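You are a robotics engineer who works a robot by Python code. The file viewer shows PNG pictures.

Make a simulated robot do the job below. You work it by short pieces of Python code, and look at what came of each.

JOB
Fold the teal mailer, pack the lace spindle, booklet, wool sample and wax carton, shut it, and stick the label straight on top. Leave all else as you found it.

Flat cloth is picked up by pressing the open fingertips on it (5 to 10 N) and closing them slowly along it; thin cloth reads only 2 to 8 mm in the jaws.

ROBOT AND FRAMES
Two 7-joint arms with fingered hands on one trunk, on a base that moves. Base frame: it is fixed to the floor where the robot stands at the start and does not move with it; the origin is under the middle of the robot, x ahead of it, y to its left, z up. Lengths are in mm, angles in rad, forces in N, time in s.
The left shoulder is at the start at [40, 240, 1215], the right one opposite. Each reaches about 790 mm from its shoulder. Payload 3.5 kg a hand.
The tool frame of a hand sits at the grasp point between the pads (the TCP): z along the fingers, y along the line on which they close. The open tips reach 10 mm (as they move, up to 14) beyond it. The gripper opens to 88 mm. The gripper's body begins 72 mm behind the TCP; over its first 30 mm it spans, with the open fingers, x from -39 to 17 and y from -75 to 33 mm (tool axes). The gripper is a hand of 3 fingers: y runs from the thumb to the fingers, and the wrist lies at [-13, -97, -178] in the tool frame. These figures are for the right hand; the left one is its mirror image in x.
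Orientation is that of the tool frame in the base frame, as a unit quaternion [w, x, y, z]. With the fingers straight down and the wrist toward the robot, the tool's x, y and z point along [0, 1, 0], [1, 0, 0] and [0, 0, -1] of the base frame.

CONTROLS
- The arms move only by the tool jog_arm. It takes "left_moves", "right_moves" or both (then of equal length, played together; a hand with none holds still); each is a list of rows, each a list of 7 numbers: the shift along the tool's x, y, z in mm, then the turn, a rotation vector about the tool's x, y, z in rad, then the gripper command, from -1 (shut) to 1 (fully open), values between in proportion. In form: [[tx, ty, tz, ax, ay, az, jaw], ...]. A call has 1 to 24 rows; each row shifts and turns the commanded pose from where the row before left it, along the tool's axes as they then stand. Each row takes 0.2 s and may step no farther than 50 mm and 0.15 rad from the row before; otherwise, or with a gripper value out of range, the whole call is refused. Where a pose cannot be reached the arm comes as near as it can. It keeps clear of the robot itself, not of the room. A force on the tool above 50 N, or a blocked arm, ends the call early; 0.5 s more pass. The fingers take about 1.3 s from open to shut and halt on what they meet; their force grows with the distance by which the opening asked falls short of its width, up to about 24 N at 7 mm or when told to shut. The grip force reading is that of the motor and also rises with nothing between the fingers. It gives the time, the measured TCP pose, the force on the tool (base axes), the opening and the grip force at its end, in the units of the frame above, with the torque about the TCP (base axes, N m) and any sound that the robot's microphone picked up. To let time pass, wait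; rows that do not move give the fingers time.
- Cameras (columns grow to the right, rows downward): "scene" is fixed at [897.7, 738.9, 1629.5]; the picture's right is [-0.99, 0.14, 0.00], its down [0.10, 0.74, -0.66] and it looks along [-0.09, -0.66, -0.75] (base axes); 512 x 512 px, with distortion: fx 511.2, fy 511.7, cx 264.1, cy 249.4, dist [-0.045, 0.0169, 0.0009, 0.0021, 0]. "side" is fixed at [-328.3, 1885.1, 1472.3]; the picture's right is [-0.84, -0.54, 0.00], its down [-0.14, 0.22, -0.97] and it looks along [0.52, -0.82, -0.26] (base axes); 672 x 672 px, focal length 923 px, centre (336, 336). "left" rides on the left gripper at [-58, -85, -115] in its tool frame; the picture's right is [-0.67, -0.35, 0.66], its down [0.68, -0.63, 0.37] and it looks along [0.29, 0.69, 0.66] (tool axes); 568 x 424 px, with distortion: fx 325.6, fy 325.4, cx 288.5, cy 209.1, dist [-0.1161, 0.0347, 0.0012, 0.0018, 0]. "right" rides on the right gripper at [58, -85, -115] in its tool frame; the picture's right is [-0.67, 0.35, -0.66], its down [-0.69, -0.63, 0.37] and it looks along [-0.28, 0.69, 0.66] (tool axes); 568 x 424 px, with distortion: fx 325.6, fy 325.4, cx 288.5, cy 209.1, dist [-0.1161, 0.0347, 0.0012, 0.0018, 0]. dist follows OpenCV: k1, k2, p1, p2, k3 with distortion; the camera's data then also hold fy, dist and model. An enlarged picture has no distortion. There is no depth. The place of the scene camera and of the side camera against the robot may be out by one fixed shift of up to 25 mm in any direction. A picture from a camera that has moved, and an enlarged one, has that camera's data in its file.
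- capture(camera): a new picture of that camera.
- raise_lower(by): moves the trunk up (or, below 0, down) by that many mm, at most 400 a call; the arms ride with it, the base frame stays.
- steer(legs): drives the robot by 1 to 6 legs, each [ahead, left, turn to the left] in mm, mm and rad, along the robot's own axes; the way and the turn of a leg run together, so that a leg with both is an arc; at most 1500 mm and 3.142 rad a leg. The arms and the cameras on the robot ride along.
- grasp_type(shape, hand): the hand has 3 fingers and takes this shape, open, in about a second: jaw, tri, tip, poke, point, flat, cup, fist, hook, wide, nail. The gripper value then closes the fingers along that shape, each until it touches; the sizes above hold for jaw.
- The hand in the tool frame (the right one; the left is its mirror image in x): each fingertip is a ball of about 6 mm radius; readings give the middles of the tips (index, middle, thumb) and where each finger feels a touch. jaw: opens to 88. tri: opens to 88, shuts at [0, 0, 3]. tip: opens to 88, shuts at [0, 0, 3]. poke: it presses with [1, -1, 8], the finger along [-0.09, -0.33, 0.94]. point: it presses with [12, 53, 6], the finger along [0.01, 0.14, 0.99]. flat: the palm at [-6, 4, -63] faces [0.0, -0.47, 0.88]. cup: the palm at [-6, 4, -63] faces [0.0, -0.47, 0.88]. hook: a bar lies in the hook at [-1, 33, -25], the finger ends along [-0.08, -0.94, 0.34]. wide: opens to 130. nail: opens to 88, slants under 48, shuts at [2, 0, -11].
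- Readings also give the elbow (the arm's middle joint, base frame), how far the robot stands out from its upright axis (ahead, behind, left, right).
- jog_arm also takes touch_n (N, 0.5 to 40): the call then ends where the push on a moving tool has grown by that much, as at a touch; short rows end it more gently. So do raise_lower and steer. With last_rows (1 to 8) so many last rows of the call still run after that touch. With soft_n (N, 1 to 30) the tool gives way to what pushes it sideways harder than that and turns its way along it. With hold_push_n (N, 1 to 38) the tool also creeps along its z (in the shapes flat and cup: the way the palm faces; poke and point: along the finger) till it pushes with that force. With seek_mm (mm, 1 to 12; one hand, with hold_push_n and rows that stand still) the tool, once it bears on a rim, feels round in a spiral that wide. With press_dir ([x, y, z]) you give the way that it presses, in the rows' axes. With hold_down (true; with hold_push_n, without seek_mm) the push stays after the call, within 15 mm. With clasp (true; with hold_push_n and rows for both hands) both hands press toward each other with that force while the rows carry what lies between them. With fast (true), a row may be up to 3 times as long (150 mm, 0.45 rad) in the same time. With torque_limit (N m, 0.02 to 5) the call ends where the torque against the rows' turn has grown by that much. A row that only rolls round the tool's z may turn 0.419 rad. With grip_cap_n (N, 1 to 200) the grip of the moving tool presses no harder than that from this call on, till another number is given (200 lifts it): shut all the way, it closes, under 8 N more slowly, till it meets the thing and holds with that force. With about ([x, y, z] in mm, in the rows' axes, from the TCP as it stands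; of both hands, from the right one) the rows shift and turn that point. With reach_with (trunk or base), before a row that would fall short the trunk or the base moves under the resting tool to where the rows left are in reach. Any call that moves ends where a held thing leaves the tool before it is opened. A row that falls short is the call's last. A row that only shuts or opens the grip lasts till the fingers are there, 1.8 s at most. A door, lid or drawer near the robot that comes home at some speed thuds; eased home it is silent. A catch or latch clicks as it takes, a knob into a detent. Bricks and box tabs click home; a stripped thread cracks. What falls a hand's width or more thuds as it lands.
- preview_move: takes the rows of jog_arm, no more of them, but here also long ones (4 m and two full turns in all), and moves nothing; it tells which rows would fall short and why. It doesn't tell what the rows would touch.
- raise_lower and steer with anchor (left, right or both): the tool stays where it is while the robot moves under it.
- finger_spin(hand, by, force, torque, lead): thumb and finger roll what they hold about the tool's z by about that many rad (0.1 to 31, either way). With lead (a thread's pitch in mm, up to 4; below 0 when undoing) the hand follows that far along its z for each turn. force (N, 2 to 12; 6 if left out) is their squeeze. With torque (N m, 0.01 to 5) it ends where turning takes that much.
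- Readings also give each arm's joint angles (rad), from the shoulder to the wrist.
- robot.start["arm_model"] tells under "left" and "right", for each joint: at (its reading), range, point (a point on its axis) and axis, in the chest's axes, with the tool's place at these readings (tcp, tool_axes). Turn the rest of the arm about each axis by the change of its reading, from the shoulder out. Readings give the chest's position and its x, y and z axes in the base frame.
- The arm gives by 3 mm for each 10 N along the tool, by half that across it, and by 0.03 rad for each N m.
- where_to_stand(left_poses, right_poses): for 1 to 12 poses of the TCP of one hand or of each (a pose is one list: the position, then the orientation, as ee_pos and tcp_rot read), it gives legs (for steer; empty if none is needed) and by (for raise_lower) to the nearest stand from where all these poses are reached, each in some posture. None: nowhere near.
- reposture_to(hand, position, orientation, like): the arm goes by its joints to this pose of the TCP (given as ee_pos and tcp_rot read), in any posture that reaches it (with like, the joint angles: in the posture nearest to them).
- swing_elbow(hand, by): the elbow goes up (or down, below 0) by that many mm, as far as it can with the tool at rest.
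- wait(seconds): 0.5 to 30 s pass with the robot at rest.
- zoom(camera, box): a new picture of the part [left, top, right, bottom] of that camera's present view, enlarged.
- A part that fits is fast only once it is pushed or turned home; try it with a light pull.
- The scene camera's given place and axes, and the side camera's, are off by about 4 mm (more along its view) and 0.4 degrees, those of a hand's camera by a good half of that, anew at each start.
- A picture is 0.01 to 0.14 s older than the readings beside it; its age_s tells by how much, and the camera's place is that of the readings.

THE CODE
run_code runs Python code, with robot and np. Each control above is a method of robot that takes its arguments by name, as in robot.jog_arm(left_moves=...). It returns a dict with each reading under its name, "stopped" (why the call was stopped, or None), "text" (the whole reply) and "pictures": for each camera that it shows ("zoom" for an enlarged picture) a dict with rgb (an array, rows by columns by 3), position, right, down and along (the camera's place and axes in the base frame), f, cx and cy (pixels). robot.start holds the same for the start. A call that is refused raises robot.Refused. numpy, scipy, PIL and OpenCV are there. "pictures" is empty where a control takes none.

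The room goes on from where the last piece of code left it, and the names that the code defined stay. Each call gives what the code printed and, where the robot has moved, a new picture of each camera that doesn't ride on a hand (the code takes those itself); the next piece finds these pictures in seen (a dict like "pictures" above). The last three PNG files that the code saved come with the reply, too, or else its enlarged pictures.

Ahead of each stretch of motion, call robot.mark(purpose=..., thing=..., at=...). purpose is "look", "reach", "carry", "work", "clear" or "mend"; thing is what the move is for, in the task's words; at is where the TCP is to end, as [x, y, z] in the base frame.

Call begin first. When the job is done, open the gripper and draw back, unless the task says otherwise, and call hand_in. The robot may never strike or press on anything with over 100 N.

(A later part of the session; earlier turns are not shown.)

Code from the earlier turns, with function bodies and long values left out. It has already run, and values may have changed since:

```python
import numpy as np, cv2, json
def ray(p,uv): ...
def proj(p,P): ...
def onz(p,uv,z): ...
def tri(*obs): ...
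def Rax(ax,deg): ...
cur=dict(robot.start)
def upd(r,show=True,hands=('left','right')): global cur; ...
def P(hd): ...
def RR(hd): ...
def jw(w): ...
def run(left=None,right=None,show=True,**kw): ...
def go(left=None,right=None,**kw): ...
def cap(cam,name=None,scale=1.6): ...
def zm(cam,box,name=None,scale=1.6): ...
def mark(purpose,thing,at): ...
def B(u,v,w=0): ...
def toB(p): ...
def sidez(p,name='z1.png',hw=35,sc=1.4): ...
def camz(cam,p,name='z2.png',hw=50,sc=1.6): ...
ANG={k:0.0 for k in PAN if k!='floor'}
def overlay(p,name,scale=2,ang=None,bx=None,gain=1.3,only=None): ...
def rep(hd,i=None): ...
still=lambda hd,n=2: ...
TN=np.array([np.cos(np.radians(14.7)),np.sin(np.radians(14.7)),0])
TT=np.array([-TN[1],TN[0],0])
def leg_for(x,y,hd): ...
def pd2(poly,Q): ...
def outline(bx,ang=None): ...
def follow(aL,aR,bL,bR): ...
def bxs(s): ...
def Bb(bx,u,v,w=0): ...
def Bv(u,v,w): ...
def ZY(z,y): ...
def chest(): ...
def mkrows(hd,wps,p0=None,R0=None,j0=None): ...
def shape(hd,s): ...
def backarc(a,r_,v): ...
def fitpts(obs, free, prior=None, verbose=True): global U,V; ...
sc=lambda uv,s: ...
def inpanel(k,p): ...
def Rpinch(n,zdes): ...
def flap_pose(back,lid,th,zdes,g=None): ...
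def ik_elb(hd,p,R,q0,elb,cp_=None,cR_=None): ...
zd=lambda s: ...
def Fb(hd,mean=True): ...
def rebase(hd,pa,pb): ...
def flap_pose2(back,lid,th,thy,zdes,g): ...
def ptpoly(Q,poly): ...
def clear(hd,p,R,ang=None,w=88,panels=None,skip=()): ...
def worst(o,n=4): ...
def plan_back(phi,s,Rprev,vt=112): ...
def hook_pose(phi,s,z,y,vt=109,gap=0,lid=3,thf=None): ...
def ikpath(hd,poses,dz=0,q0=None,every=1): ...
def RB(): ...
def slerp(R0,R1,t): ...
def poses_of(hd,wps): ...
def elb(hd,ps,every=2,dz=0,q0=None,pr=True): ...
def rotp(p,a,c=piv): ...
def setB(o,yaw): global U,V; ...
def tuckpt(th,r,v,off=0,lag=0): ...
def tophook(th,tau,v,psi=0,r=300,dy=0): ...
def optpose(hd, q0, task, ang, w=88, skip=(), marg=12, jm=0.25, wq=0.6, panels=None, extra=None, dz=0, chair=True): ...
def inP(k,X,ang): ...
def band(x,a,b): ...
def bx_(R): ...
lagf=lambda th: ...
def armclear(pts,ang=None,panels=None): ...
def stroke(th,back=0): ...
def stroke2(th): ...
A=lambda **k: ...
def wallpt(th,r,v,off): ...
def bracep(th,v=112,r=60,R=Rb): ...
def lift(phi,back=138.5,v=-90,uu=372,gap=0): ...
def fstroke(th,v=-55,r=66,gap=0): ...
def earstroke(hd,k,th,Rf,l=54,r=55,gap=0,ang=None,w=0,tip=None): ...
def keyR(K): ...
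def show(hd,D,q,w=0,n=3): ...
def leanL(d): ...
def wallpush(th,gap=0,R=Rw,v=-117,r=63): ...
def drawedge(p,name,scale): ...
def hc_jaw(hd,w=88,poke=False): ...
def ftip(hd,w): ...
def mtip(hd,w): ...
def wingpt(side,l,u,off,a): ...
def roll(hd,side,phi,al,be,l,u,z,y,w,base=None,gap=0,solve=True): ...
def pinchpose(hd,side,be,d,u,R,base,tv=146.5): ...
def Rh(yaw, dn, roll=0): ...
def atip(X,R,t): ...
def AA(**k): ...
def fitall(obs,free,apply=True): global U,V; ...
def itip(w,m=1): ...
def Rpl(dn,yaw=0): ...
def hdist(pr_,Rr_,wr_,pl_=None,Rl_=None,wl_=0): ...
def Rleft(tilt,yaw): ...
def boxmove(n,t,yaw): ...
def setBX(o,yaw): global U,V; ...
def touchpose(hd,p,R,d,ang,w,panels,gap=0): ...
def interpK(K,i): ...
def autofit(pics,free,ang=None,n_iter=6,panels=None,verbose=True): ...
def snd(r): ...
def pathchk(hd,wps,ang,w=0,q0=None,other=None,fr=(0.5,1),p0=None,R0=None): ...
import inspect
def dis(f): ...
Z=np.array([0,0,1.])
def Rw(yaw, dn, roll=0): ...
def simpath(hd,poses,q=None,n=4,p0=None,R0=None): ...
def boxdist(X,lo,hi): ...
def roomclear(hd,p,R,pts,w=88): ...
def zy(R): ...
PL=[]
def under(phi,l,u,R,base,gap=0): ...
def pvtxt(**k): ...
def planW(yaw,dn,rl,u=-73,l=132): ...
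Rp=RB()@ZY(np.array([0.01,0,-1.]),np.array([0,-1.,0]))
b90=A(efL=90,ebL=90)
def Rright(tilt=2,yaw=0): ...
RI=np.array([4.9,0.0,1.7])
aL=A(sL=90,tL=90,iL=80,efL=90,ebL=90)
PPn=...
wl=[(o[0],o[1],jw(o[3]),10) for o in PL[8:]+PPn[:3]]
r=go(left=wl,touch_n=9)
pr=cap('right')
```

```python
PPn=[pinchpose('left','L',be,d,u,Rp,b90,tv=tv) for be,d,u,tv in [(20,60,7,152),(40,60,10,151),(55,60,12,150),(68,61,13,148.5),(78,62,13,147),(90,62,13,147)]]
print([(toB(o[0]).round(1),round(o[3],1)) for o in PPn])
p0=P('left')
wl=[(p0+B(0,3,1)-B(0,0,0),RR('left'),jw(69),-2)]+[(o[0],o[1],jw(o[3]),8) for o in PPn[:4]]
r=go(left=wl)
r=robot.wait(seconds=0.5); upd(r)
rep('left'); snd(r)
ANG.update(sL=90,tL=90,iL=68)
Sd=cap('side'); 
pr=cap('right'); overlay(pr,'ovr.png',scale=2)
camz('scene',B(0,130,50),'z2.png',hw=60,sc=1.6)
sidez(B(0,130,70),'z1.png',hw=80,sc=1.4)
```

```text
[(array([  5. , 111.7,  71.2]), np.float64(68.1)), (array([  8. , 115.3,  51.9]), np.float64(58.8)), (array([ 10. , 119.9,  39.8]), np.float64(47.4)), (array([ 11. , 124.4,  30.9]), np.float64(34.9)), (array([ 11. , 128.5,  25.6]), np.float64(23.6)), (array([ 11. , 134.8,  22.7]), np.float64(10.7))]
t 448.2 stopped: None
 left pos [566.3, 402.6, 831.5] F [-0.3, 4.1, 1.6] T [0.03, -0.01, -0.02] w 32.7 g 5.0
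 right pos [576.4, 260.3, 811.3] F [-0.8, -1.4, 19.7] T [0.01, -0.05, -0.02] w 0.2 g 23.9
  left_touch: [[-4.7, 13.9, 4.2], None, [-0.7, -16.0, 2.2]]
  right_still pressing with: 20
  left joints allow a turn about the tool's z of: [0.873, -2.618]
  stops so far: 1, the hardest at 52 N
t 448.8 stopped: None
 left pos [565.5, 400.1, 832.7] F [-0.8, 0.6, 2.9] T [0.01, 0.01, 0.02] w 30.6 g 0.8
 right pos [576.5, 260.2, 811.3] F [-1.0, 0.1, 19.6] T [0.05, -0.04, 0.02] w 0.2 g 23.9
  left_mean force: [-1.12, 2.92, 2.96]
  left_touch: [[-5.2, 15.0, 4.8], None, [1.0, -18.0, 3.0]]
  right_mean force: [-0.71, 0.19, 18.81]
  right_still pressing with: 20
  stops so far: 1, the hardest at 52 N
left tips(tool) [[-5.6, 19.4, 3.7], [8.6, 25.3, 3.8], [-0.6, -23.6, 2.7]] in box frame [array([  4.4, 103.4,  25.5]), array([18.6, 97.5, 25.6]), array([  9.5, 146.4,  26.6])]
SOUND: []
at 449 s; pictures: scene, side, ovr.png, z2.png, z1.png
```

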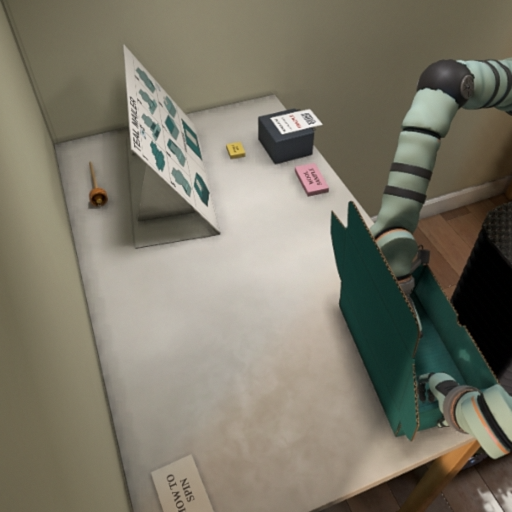

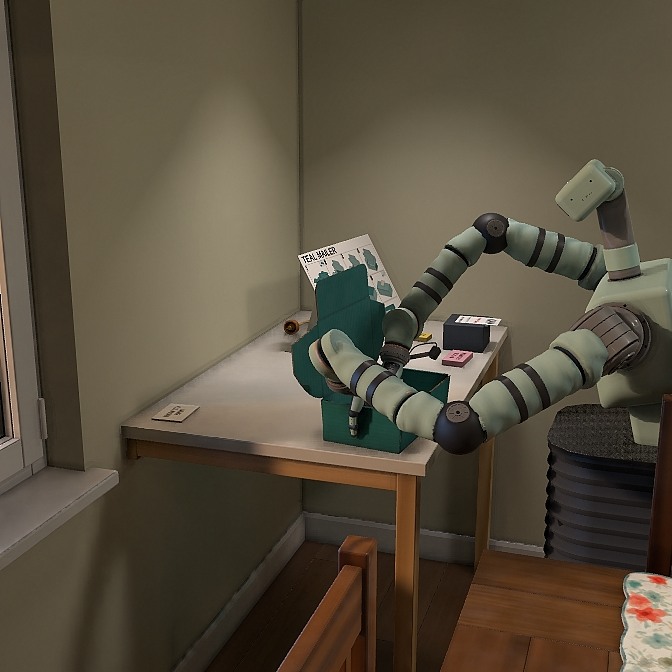

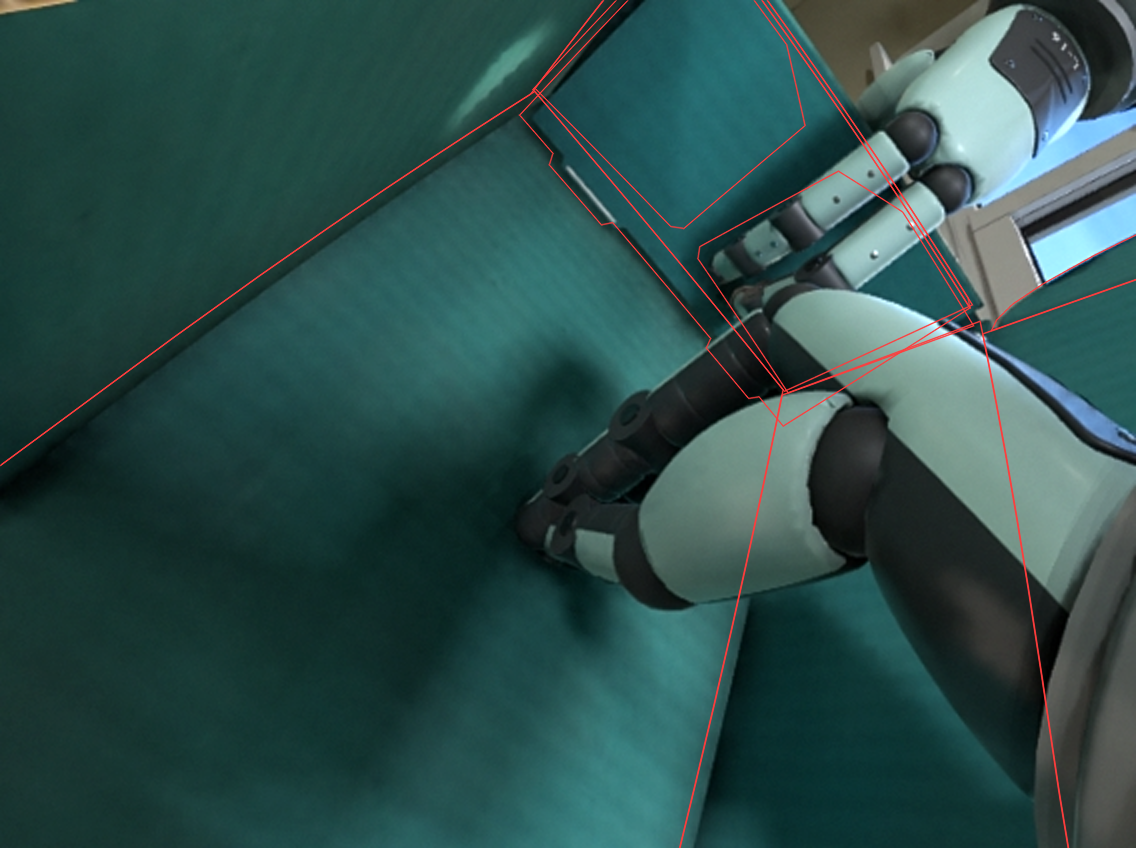

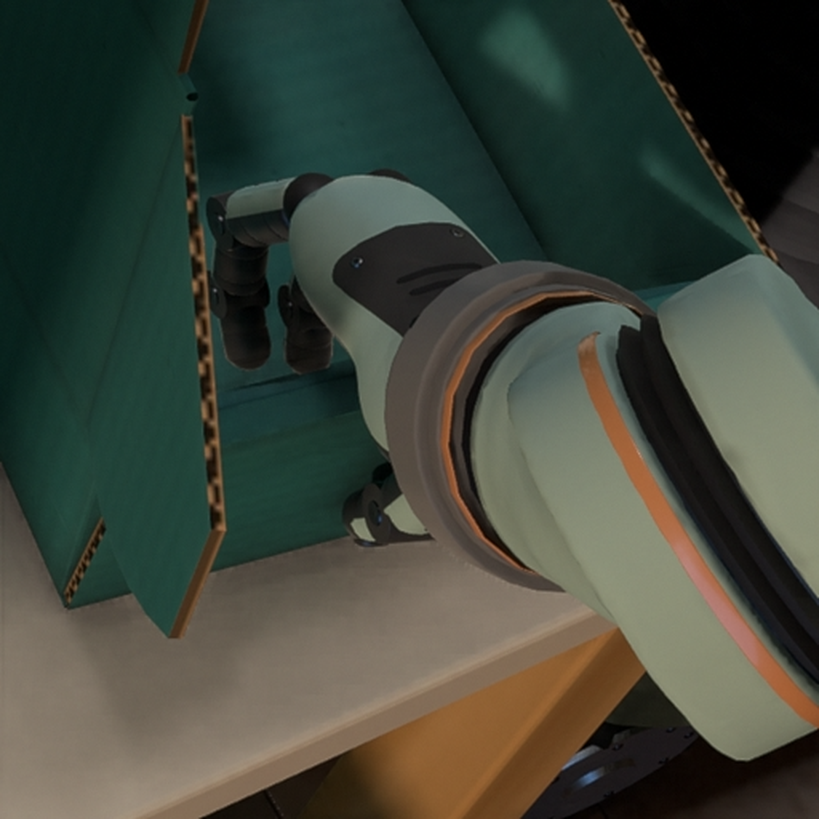

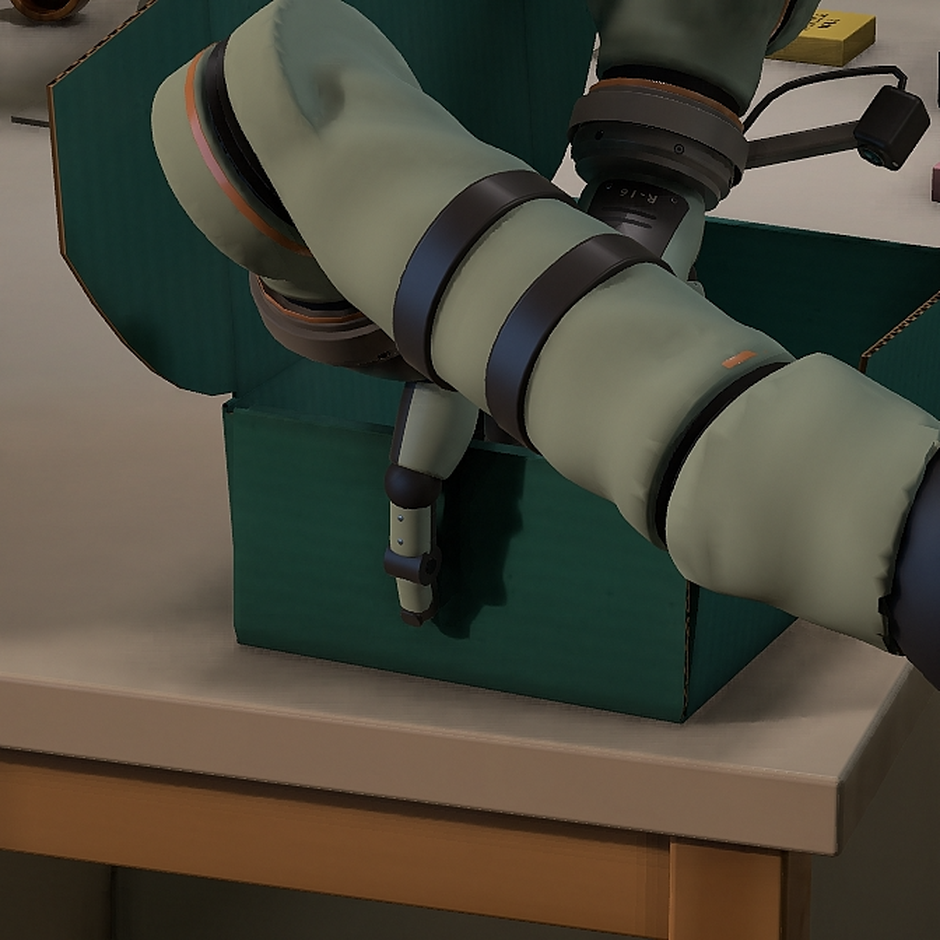

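```python
mark('work','teal mailer: left inner wall',B(11,132,22))
wl=[(B(11,127.5,23),Rp,jw(24),-3),(B(11,129.5,21.5),Rp,jw(12),-3),(B(11,129.5,21.5),Rp,-1,-5)]
r=go(left=wl,soft_n=3); snd(r)
r=robot.wait(seconds=0.5); upd(r)
rep('left'); snd(r)
ANG.update(sL=90,tL=90,iL=88)
Sd=cap('side'); 
pr=cap('right'); overlay(pr,'ovr.png',scale=2)
camz('right',B(-30,125,10),'z2.png',hw=60,sc=1.6)
sidez(B(0,130,70),'z1.png',hw=60,sc=1.4)
```

```text
t 451.2 stopped: None
 left pos [564.8, 412.7, 825.1] F [-0.9, 3.2, 1.4] T [-0.03, 0.03, 0.04] w 12.8 g 24.2
 right pos [576.5, 260.2, 811.3] F [0.0, 0.6, 19.0] T [0.0, -0.01, 0.03] w 0.2 g 24.3
  left_mean force: [-1.05, 6.44, 1.89]
  left_touch: [[-4.2, 4.2, 1.8], [9.1, 4.2, 0.0], [0.0, -6.0, 0.4]]
  right_mean force: [-0.54, -1.0, 19.37]
  right_still pressing with: 20
  left joints allow a turn about the tool's z of: [0.873, -2.618]
  stops so far: 1, the hardest at 52 N
SOUND: []
t 451.8 stopped: None
 left pos [564.5, 412.7, 825.2] F [0.7, 2.9, 0.5] T [-0.04, -0.01, 0.04] w 12.7 g 23.8
 right pos [576.5, 260.2, 811.3] F [-0.6, -0.3, 19.9] T [0.01, -0.06, -0.01] w 0.2 g 24.7
  left_mean force: [-0.49, 3.77, 1.25]
  left_touch: [[-4.7, 3.8, 1.6], [8.2, 3.9, 0.2], [0.6, -6.3, -0.3]]
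  right_mean force: [-0.94, -0.28, 19.45]
  right_still pressing with: 20
  stops so far: 1, the hardest at 52 N
left tips(tool) [[-4.5, 7.4, 2.5], [9.5, 8.8, 0.4], [-0.3, -9.0, 0.7]] in box frame [array([  6.2, 128. ,  19.1]), array([ 20.2, 126.7,  21.3]), array([ 10.2, 144.4,  21.3])]
SOUND: []
at 452 s; pictures: scene, side, ovr.png, z2.png, z1.png
```

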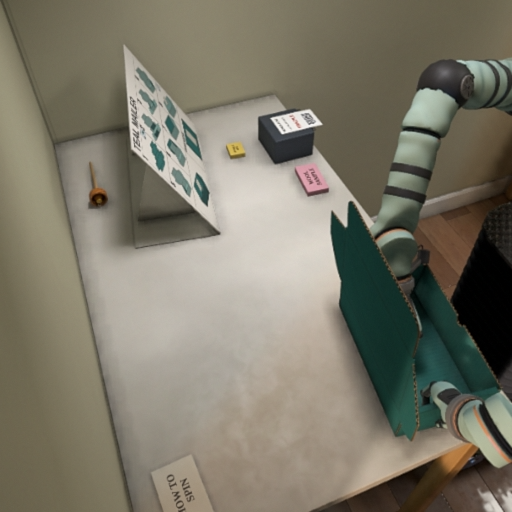

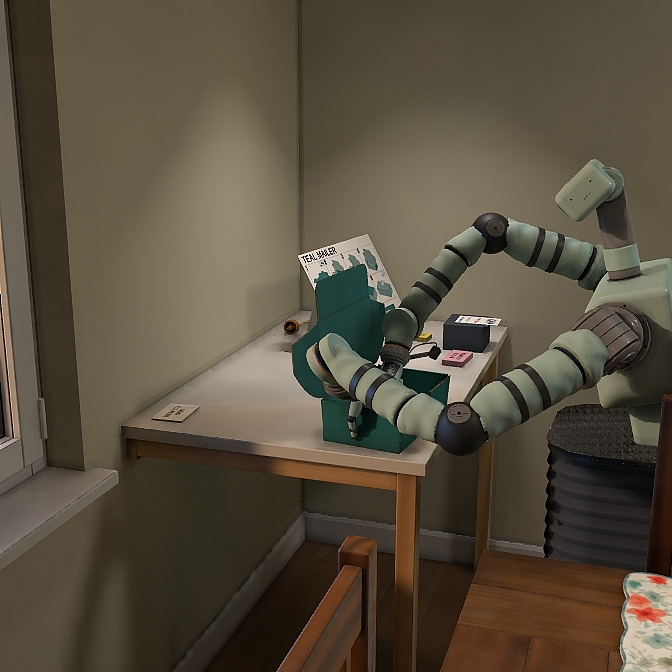

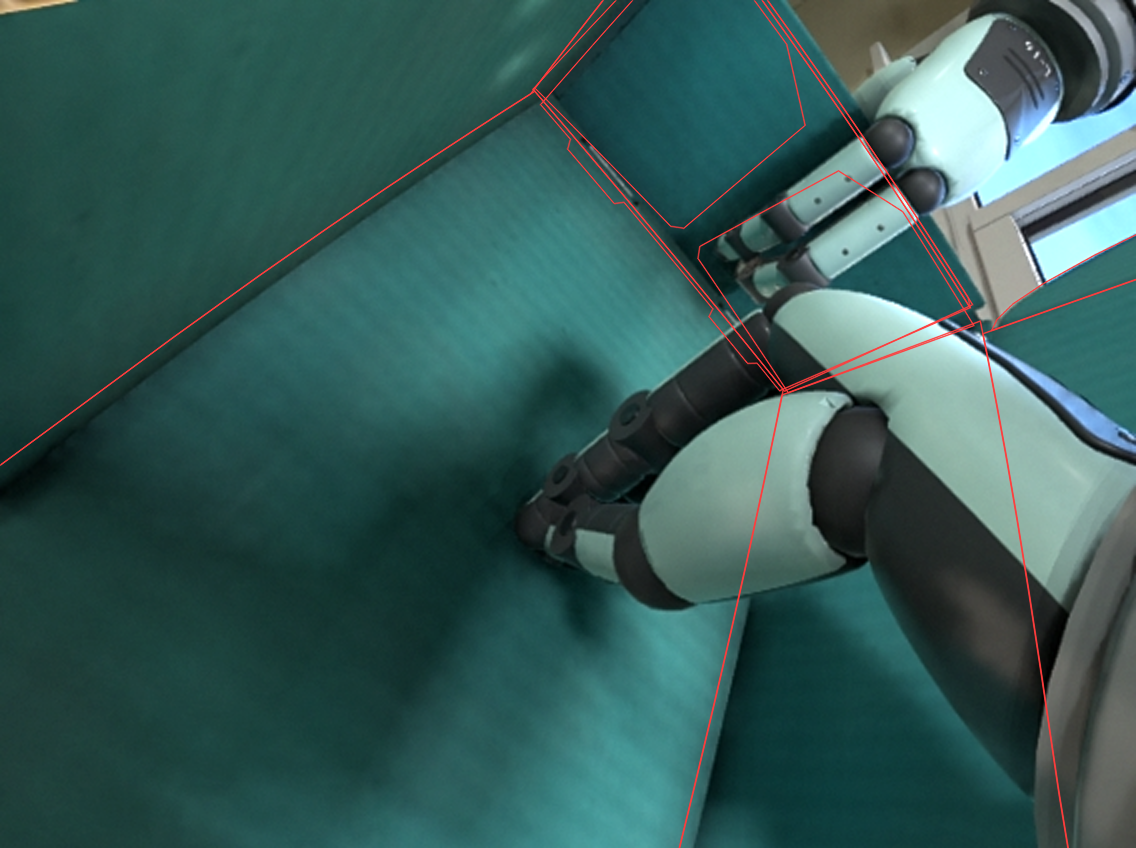

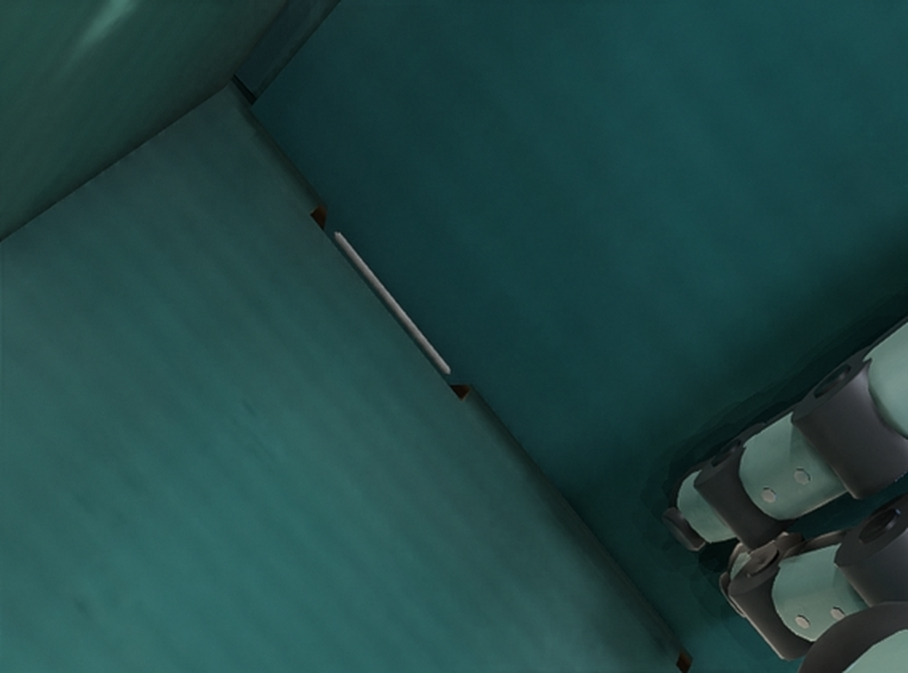

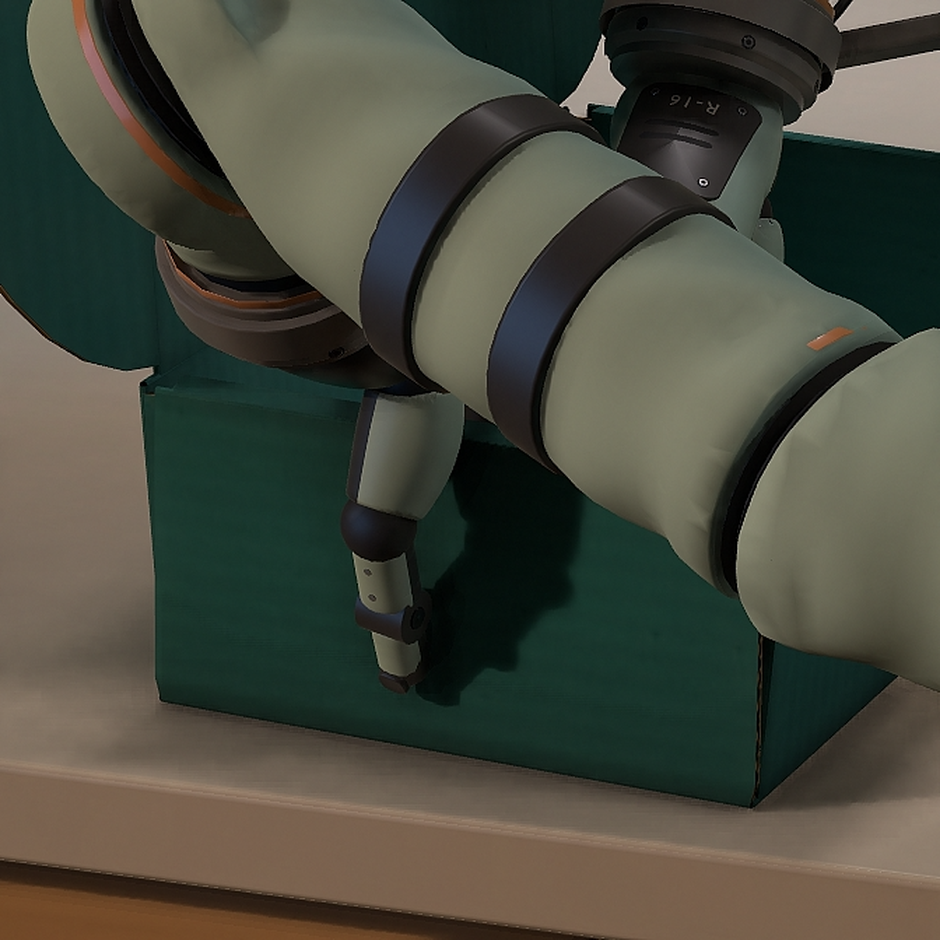

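```python
mark('work','teal mailer: left inner wall tabs',B(11,135,14))
r=run(left=still('left',10),hold_push_n=35,grip_cap_n=8); snd(r)
rep('left')
Sd=cap('side'); 
camz('right',B(-30,125,10),'z2.png',hw=60,sc=1.6)
pr=cap('right','r.png',1.6)
print(r['text'][-900:])
```

```text
t 454.2 stopped: None
 left pos [565.1, 410.5, 811.4] F [0.3, 1.5, 33.2] T [0.25, 0.17, 0.01] w 15.9 g 8.4
 right pos [576.3, 260.0, 811.3] F [0.8, 2.8, 18.8] T [0.05, -0.01, -0.01] w 0.2 g 24.3
  left_mean force: [-0.42, 2.49, 24.27]
  left_touch: [[-5.4, 1.6, 1.9], None, [0.2, -6.4, 0.7]]
  right_mean force: [2.88, 3.11, 18.72]
  right_still pressing with: 20
  left joints allow a turn about the tool's z of: [1.222, -2.443]
  heard: click, click
  stops so far: 1, the hardest at 52 N
SOUND: ['heard: click, click']
left tips(tool) [[-4.9, 7.0, 1.7], [8.2, 13.9, 2.0], [-0.2, -13.0, 2.2]] in box frame [array([  6.1, 126.2,   6.1]), array([ 19.3, 119.4,   5.8]), array([ 10.6, 146.2,   6.1])]
2.239, -1.991, -0.518]
left_elbow: [286.1, 526.8, 926.1]
right_ee_pos: [576.3, 260.0, 811.3]
right_tcp_rot: [0.004, -0.064, 0.998, 0.005]
right_contact_force: [0.8, 2.8, 18.8]
right_mean force: [2.88, 3.11, 18.72]
right_still pressing with: 20
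right_torque: [0.05, -0.01, -0.01]
right_grip_width: 0.2
right_finger_force: 24.3
right_shape: jaw
right_fingertips: [[4.9, 0.0, 1.7], [-6.3, 2.1, 1.6], [-1.2, 1.4, 2.1]]
right_joint angles: [2.265, 0.279, -2.37, 1.323, 0.314, 0.492, 1.497]
right_elbow: [480.9, -18.3, 1172.4]
left joints allow a turn about the tool's z of: [1.222, -2.443]
trunk travel left (down, up): [-145.0, 310.0]
robot x, y, heading: [77.3, 46.8, 0.211]
stands out: [629.0, 257.0, 496.0, 305.0]
chest position: [119.1, 59.4, 1061.8]
chest axes: [[0.9478, 0.2008, -0.2476], [-0.2071, 0.9783, 0.0005], [0.2424, 0.0508, 0.9689]]
heard: click, click
stops so far: 1, the hardest at 52 N
at 454 s; pictures: scene, side, z2.png, r.png
```

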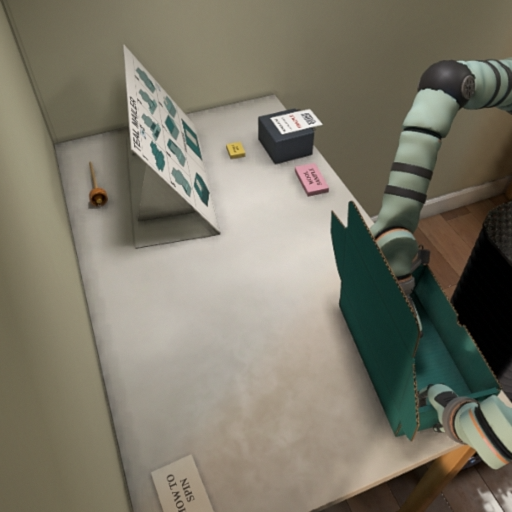

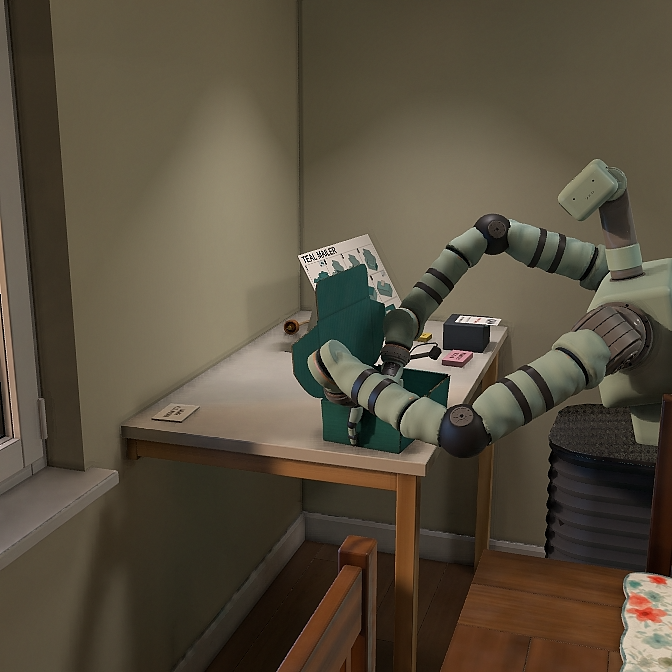

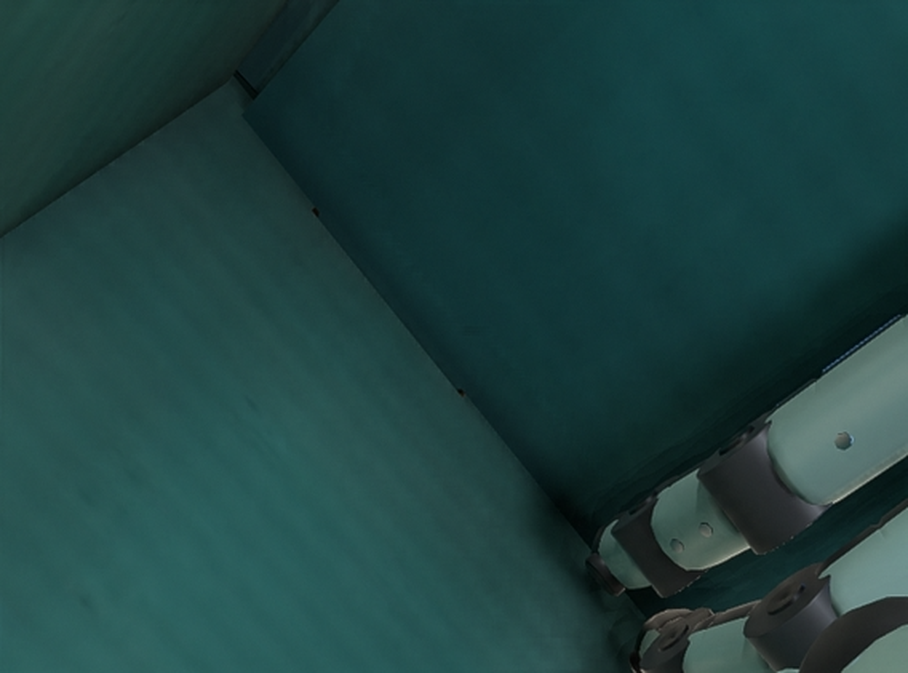

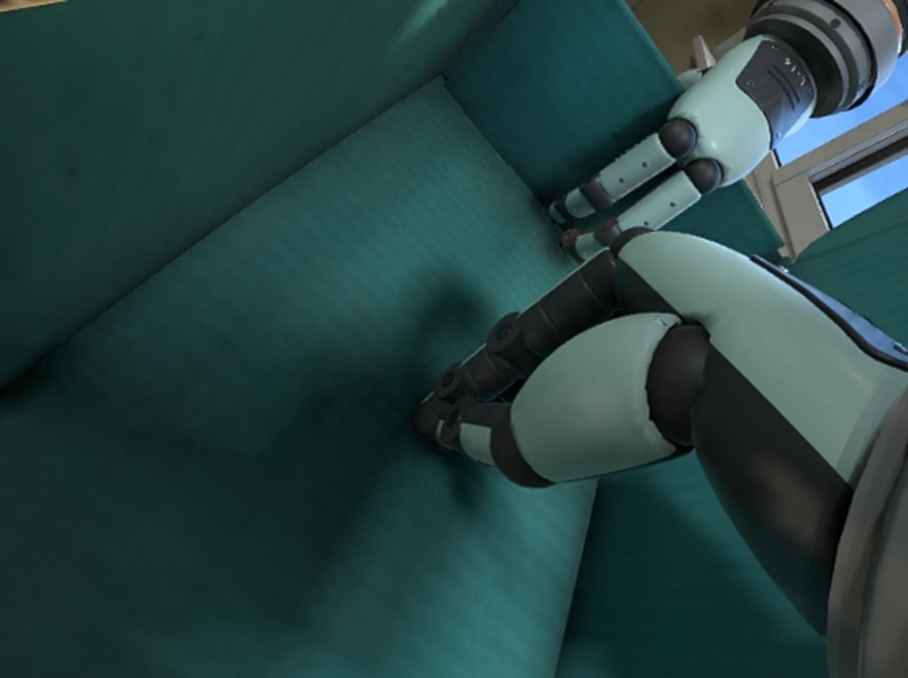

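```python
ANG.update(sL=90,tL=90,iL=90)
a=zm('scene',[60,140,140,220],'z1.png',1.8)
b=zm('scene',[110,130,240,260],'z2.png',1.8)
Sd=cap('side')
c=zm('side',[270,290,340,360],'z3.png',1.4)
print({k:(np.round(v,2) if k!='rgb' else v.shape) for k,v in a.items() if k in ('rgb','position','f','cx','cy')})
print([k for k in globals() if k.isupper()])
print(robot.start.get('chest position'), robot.start.get('stands out'))
```

```text
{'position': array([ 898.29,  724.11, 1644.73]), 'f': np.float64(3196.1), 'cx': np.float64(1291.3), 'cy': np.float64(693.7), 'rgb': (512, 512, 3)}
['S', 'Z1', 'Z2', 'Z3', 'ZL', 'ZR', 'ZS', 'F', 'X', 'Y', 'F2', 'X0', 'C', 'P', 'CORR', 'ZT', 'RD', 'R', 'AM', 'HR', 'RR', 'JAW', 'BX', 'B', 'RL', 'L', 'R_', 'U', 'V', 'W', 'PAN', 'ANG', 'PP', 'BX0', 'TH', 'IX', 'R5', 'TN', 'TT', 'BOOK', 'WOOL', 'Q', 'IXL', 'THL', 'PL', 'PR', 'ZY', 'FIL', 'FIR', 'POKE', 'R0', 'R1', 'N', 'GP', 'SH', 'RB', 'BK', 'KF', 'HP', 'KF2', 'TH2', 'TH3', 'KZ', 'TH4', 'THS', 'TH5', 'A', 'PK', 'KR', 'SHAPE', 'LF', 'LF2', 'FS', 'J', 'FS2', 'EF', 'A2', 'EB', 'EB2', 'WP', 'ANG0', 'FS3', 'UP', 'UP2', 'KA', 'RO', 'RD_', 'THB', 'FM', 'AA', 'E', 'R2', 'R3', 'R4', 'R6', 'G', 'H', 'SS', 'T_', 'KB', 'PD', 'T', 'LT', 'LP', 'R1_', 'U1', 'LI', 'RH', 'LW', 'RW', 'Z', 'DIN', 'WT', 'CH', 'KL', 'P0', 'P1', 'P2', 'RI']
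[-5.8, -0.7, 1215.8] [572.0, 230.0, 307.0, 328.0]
at 454 s; pictures: z1.png, z2.png, z3.png
```

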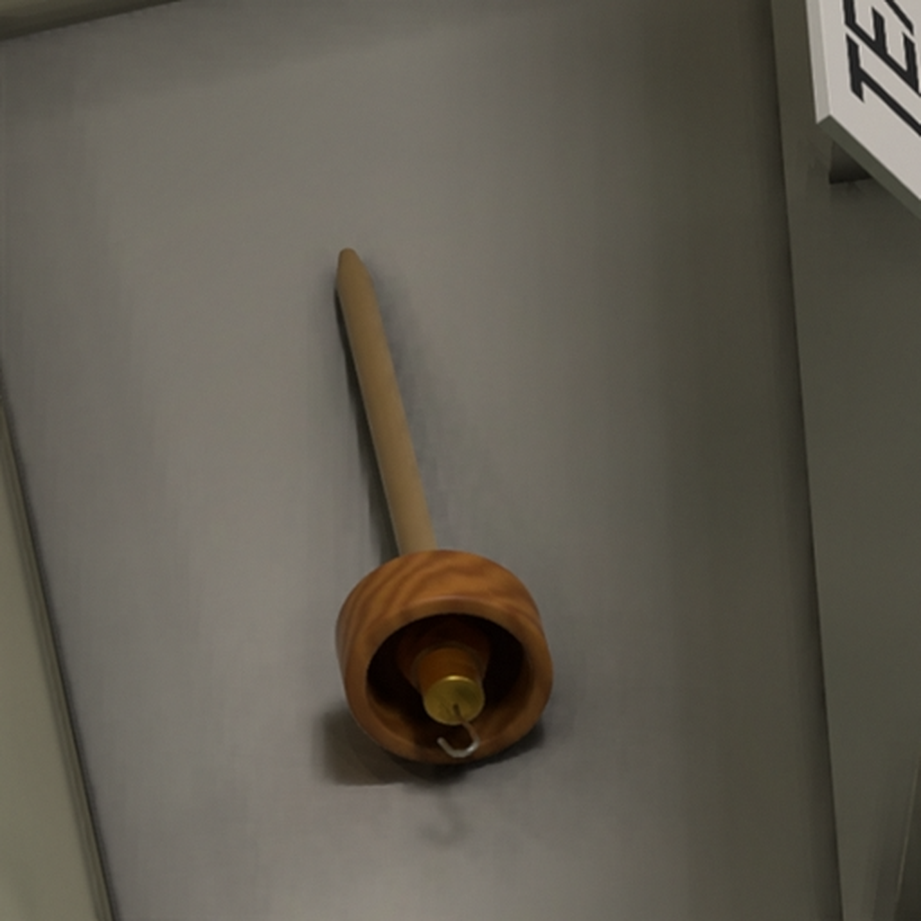

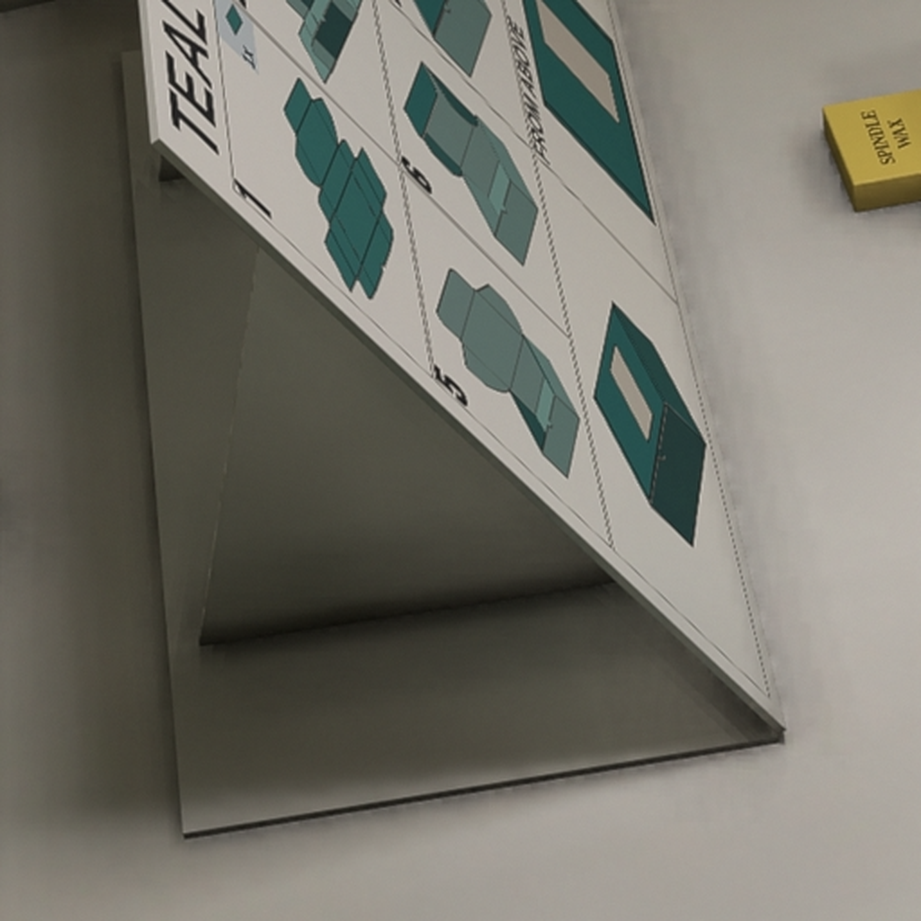

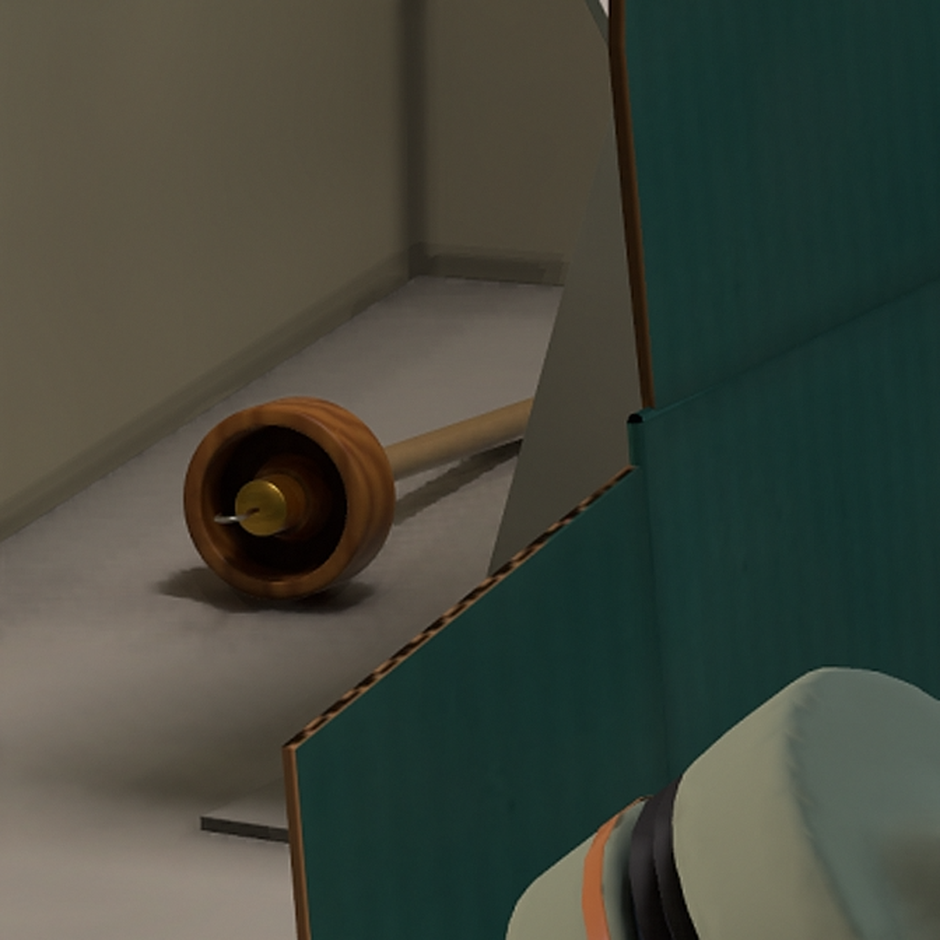

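```python
Sd=cap('side')
c=zm('side',[400,330,672,602],'z3.png',1.5)
Sc=cap('scene')
b=zm('scene',[380,170,512,512],'z2.png',1.8)
print(c['rgb'].shape,b['rgb'].shape)
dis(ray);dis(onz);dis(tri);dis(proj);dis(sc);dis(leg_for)
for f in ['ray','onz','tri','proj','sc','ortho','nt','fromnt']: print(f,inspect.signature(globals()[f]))
print(TN,TT)
```

```text
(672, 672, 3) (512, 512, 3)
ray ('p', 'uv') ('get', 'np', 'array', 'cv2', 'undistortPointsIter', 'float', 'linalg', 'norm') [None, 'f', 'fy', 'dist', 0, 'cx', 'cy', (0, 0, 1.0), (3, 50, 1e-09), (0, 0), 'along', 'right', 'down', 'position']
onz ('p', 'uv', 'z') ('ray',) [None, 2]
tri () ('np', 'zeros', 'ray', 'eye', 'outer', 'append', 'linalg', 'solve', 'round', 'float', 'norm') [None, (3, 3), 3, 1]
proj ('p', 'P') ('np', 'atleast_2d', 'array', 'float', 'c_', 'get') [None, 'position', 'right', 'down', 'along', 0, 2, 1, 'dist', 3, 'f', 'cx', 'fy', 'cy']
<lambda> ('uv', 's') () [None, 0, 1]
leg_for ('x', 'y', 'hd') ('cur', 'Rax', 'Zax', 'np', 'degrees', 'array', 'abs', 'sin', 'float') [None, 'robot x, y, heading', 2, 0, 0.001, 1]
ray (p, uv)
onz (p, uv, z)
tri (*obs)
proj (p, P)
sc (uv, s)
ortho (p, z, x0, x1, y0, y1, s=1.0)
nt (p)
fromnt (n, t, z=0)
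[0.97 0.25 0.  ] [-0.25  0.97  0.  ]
at 454 s; pictures: z3.png, z2.png
```

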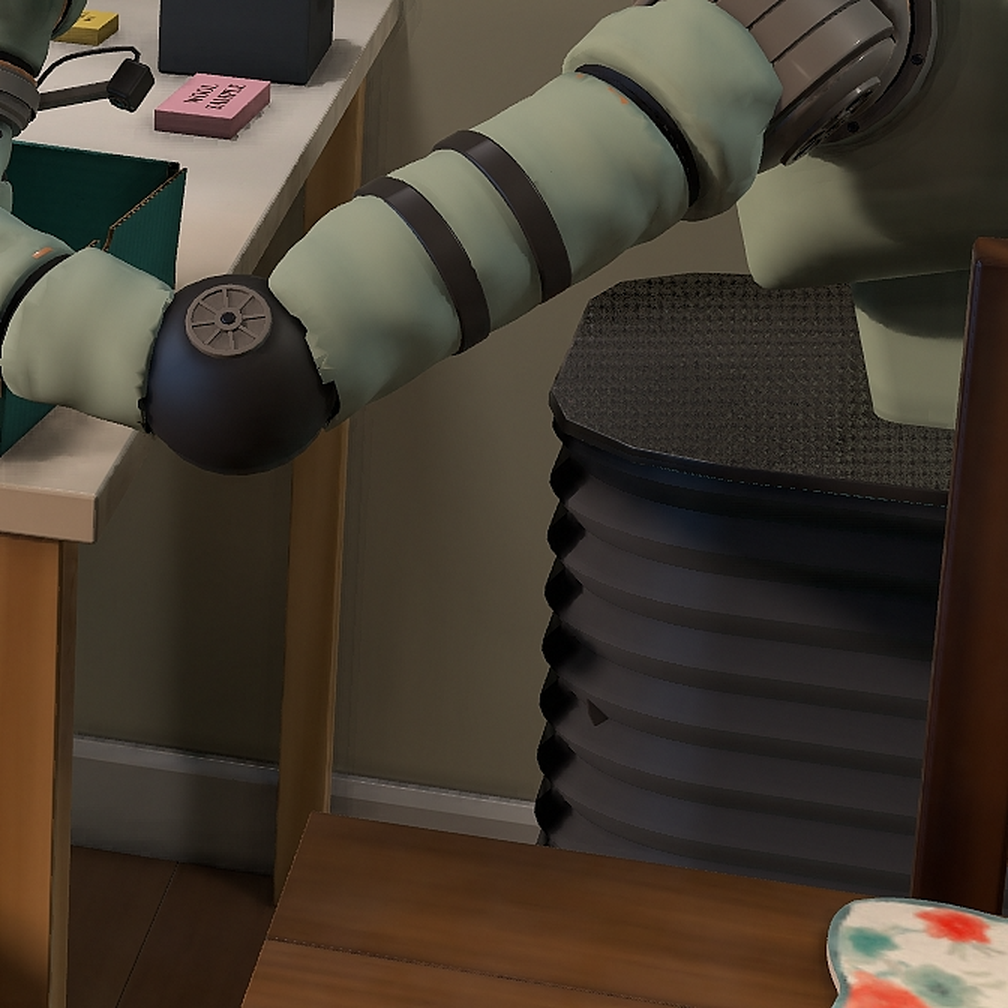

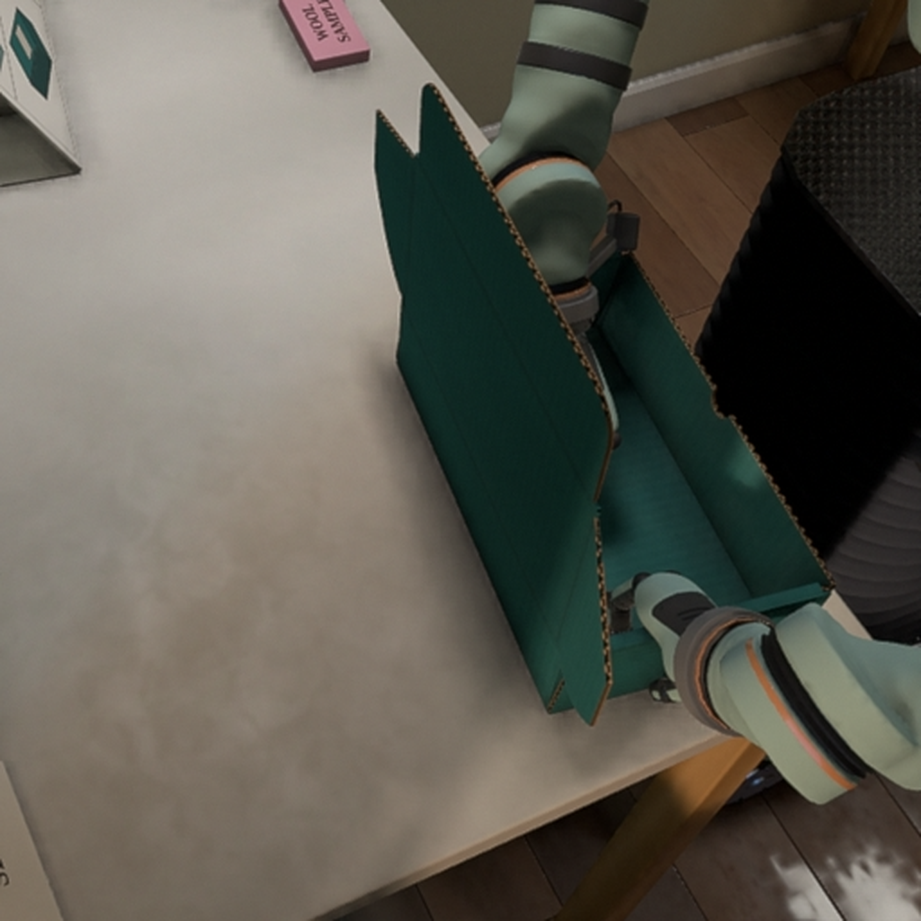

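```python
bx_,by_,bh_=cur['robot x, y, heading']
def torob(X):
    d=np.array(X)-np.array([bx_,by_,0]); return (Rax(Z,-np.degrees(bh_))@d).round(0)
for s1,s2 in [((590,300),(783,148)),((622,281),(800,112))]:
    o=tri((c,sc(s1,1.5)),(b,sc(s2,1.8))); print(o, torob(o[0]))
zp=o[0][2]
for zp in (zp,):
  for s in [(552,392),(566,420),(620,447),(700,465),(830,480),(940,492),(590,300),(622,281),(690,273),(745,275),(880,418),(950,428)]:
    print(s,torob(onz(c,sc(s,1.5),zp)))
  for s in [(783,148),(800,112),(850,85),(918,70),(920,315)]:
    print('sc',s,torob(onz(b,sc(s,1.8),zp)))
print(cur['stands out'])
```

```text
(array([297.57, -17.21, 804.89]), [8.7, 8.7]) [ 202. -109.  805.]
(array([281.81, -37.01, 819.13]), [14.8, 14.8]) [ 182. -125.  819.]
(552, 392) [200. 109. 819.]
(566, 420) [187. 148. 819.]
(620, 447) [156. 176. 819.]
(700, 465) [115. 186. 819.]
(830, 480) [ 52. 183. 819.]
(940, 492) [ -1. 179. 819.]
(590, 300) [200. -46. 819.]
(622, 281) [187. -87. 819.]
(690, 273) [ 151. -116.  819.]
(745, 275) [ 121. -124.  819.]
(880, 418) [ 33.  86. 819.]
(950, 428) [ -2.  87. 819.]
sc (783, 148) [ 204. -106.  819.]
sc (800, 112) [ 163. -138.  819.]
sc (850, 85) [ 100. -152.  819.]
sc (918, 70) [  30. -148.  819.]
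sc (920, 315) [213.  80. 819.]
[629.0, 257.0, 496.0, 305.0]
at 454 s; pictures: none, as the robot has not moved
```

```python
from scipy.spatial.transform import Rotation as Rot
def quat(R):
    q=Rot.from_matrix(R).as_quat(); return [float(q[3]),float(q[0]),float(q[1]),float(q[2])]
Rb0=Rax(Z,np.degrees(bh_))
Rv=Rb0@ZY(np.array([0,0,-1.]),np.array([1.,0,0]))
for d in (740,770,790,810,830,850,870,900):
    p=np.array([bx_,by_,0])+Rb0@np.array([d,240,822.])
    r=robot.where_to_stand(left_poses=[list(map(float,p))+quat(Rv)])
    print(d,{k:v for k,v in r.items() if k not in ('pictures','text','stopped')} if r else r)
print(r['text'])
```

```text
740 {'legs': [[75.0, 0.0, 0.0]], 'by': 0.0}
770 {'legs': [[75.0, 0.0, 0.0]], 'by': -100.0}
790 {'legs': [[75.0, 0.0, 0.0]], 'by': -100.0}
810 {'legs': [[150.0, 0.0, 0.0]], 'by': 0.0}
830 {'legs': [[150.0, 0.0, 0.0]], 'by': -100.0}
850 {'legs': [[150.0, 0.0, 0.0]], 'by': -100.0}
870 {'legs': [[225.0, 0.0, 0.0]], 'by': 0.0}
900 {'legs': [[225.0, 0.0, 0.0]], 'by': -100.0}
legs: [[225.0, 0.0, 0.0]]
by: -100.0
at 454 s; pictures: scene, side
```

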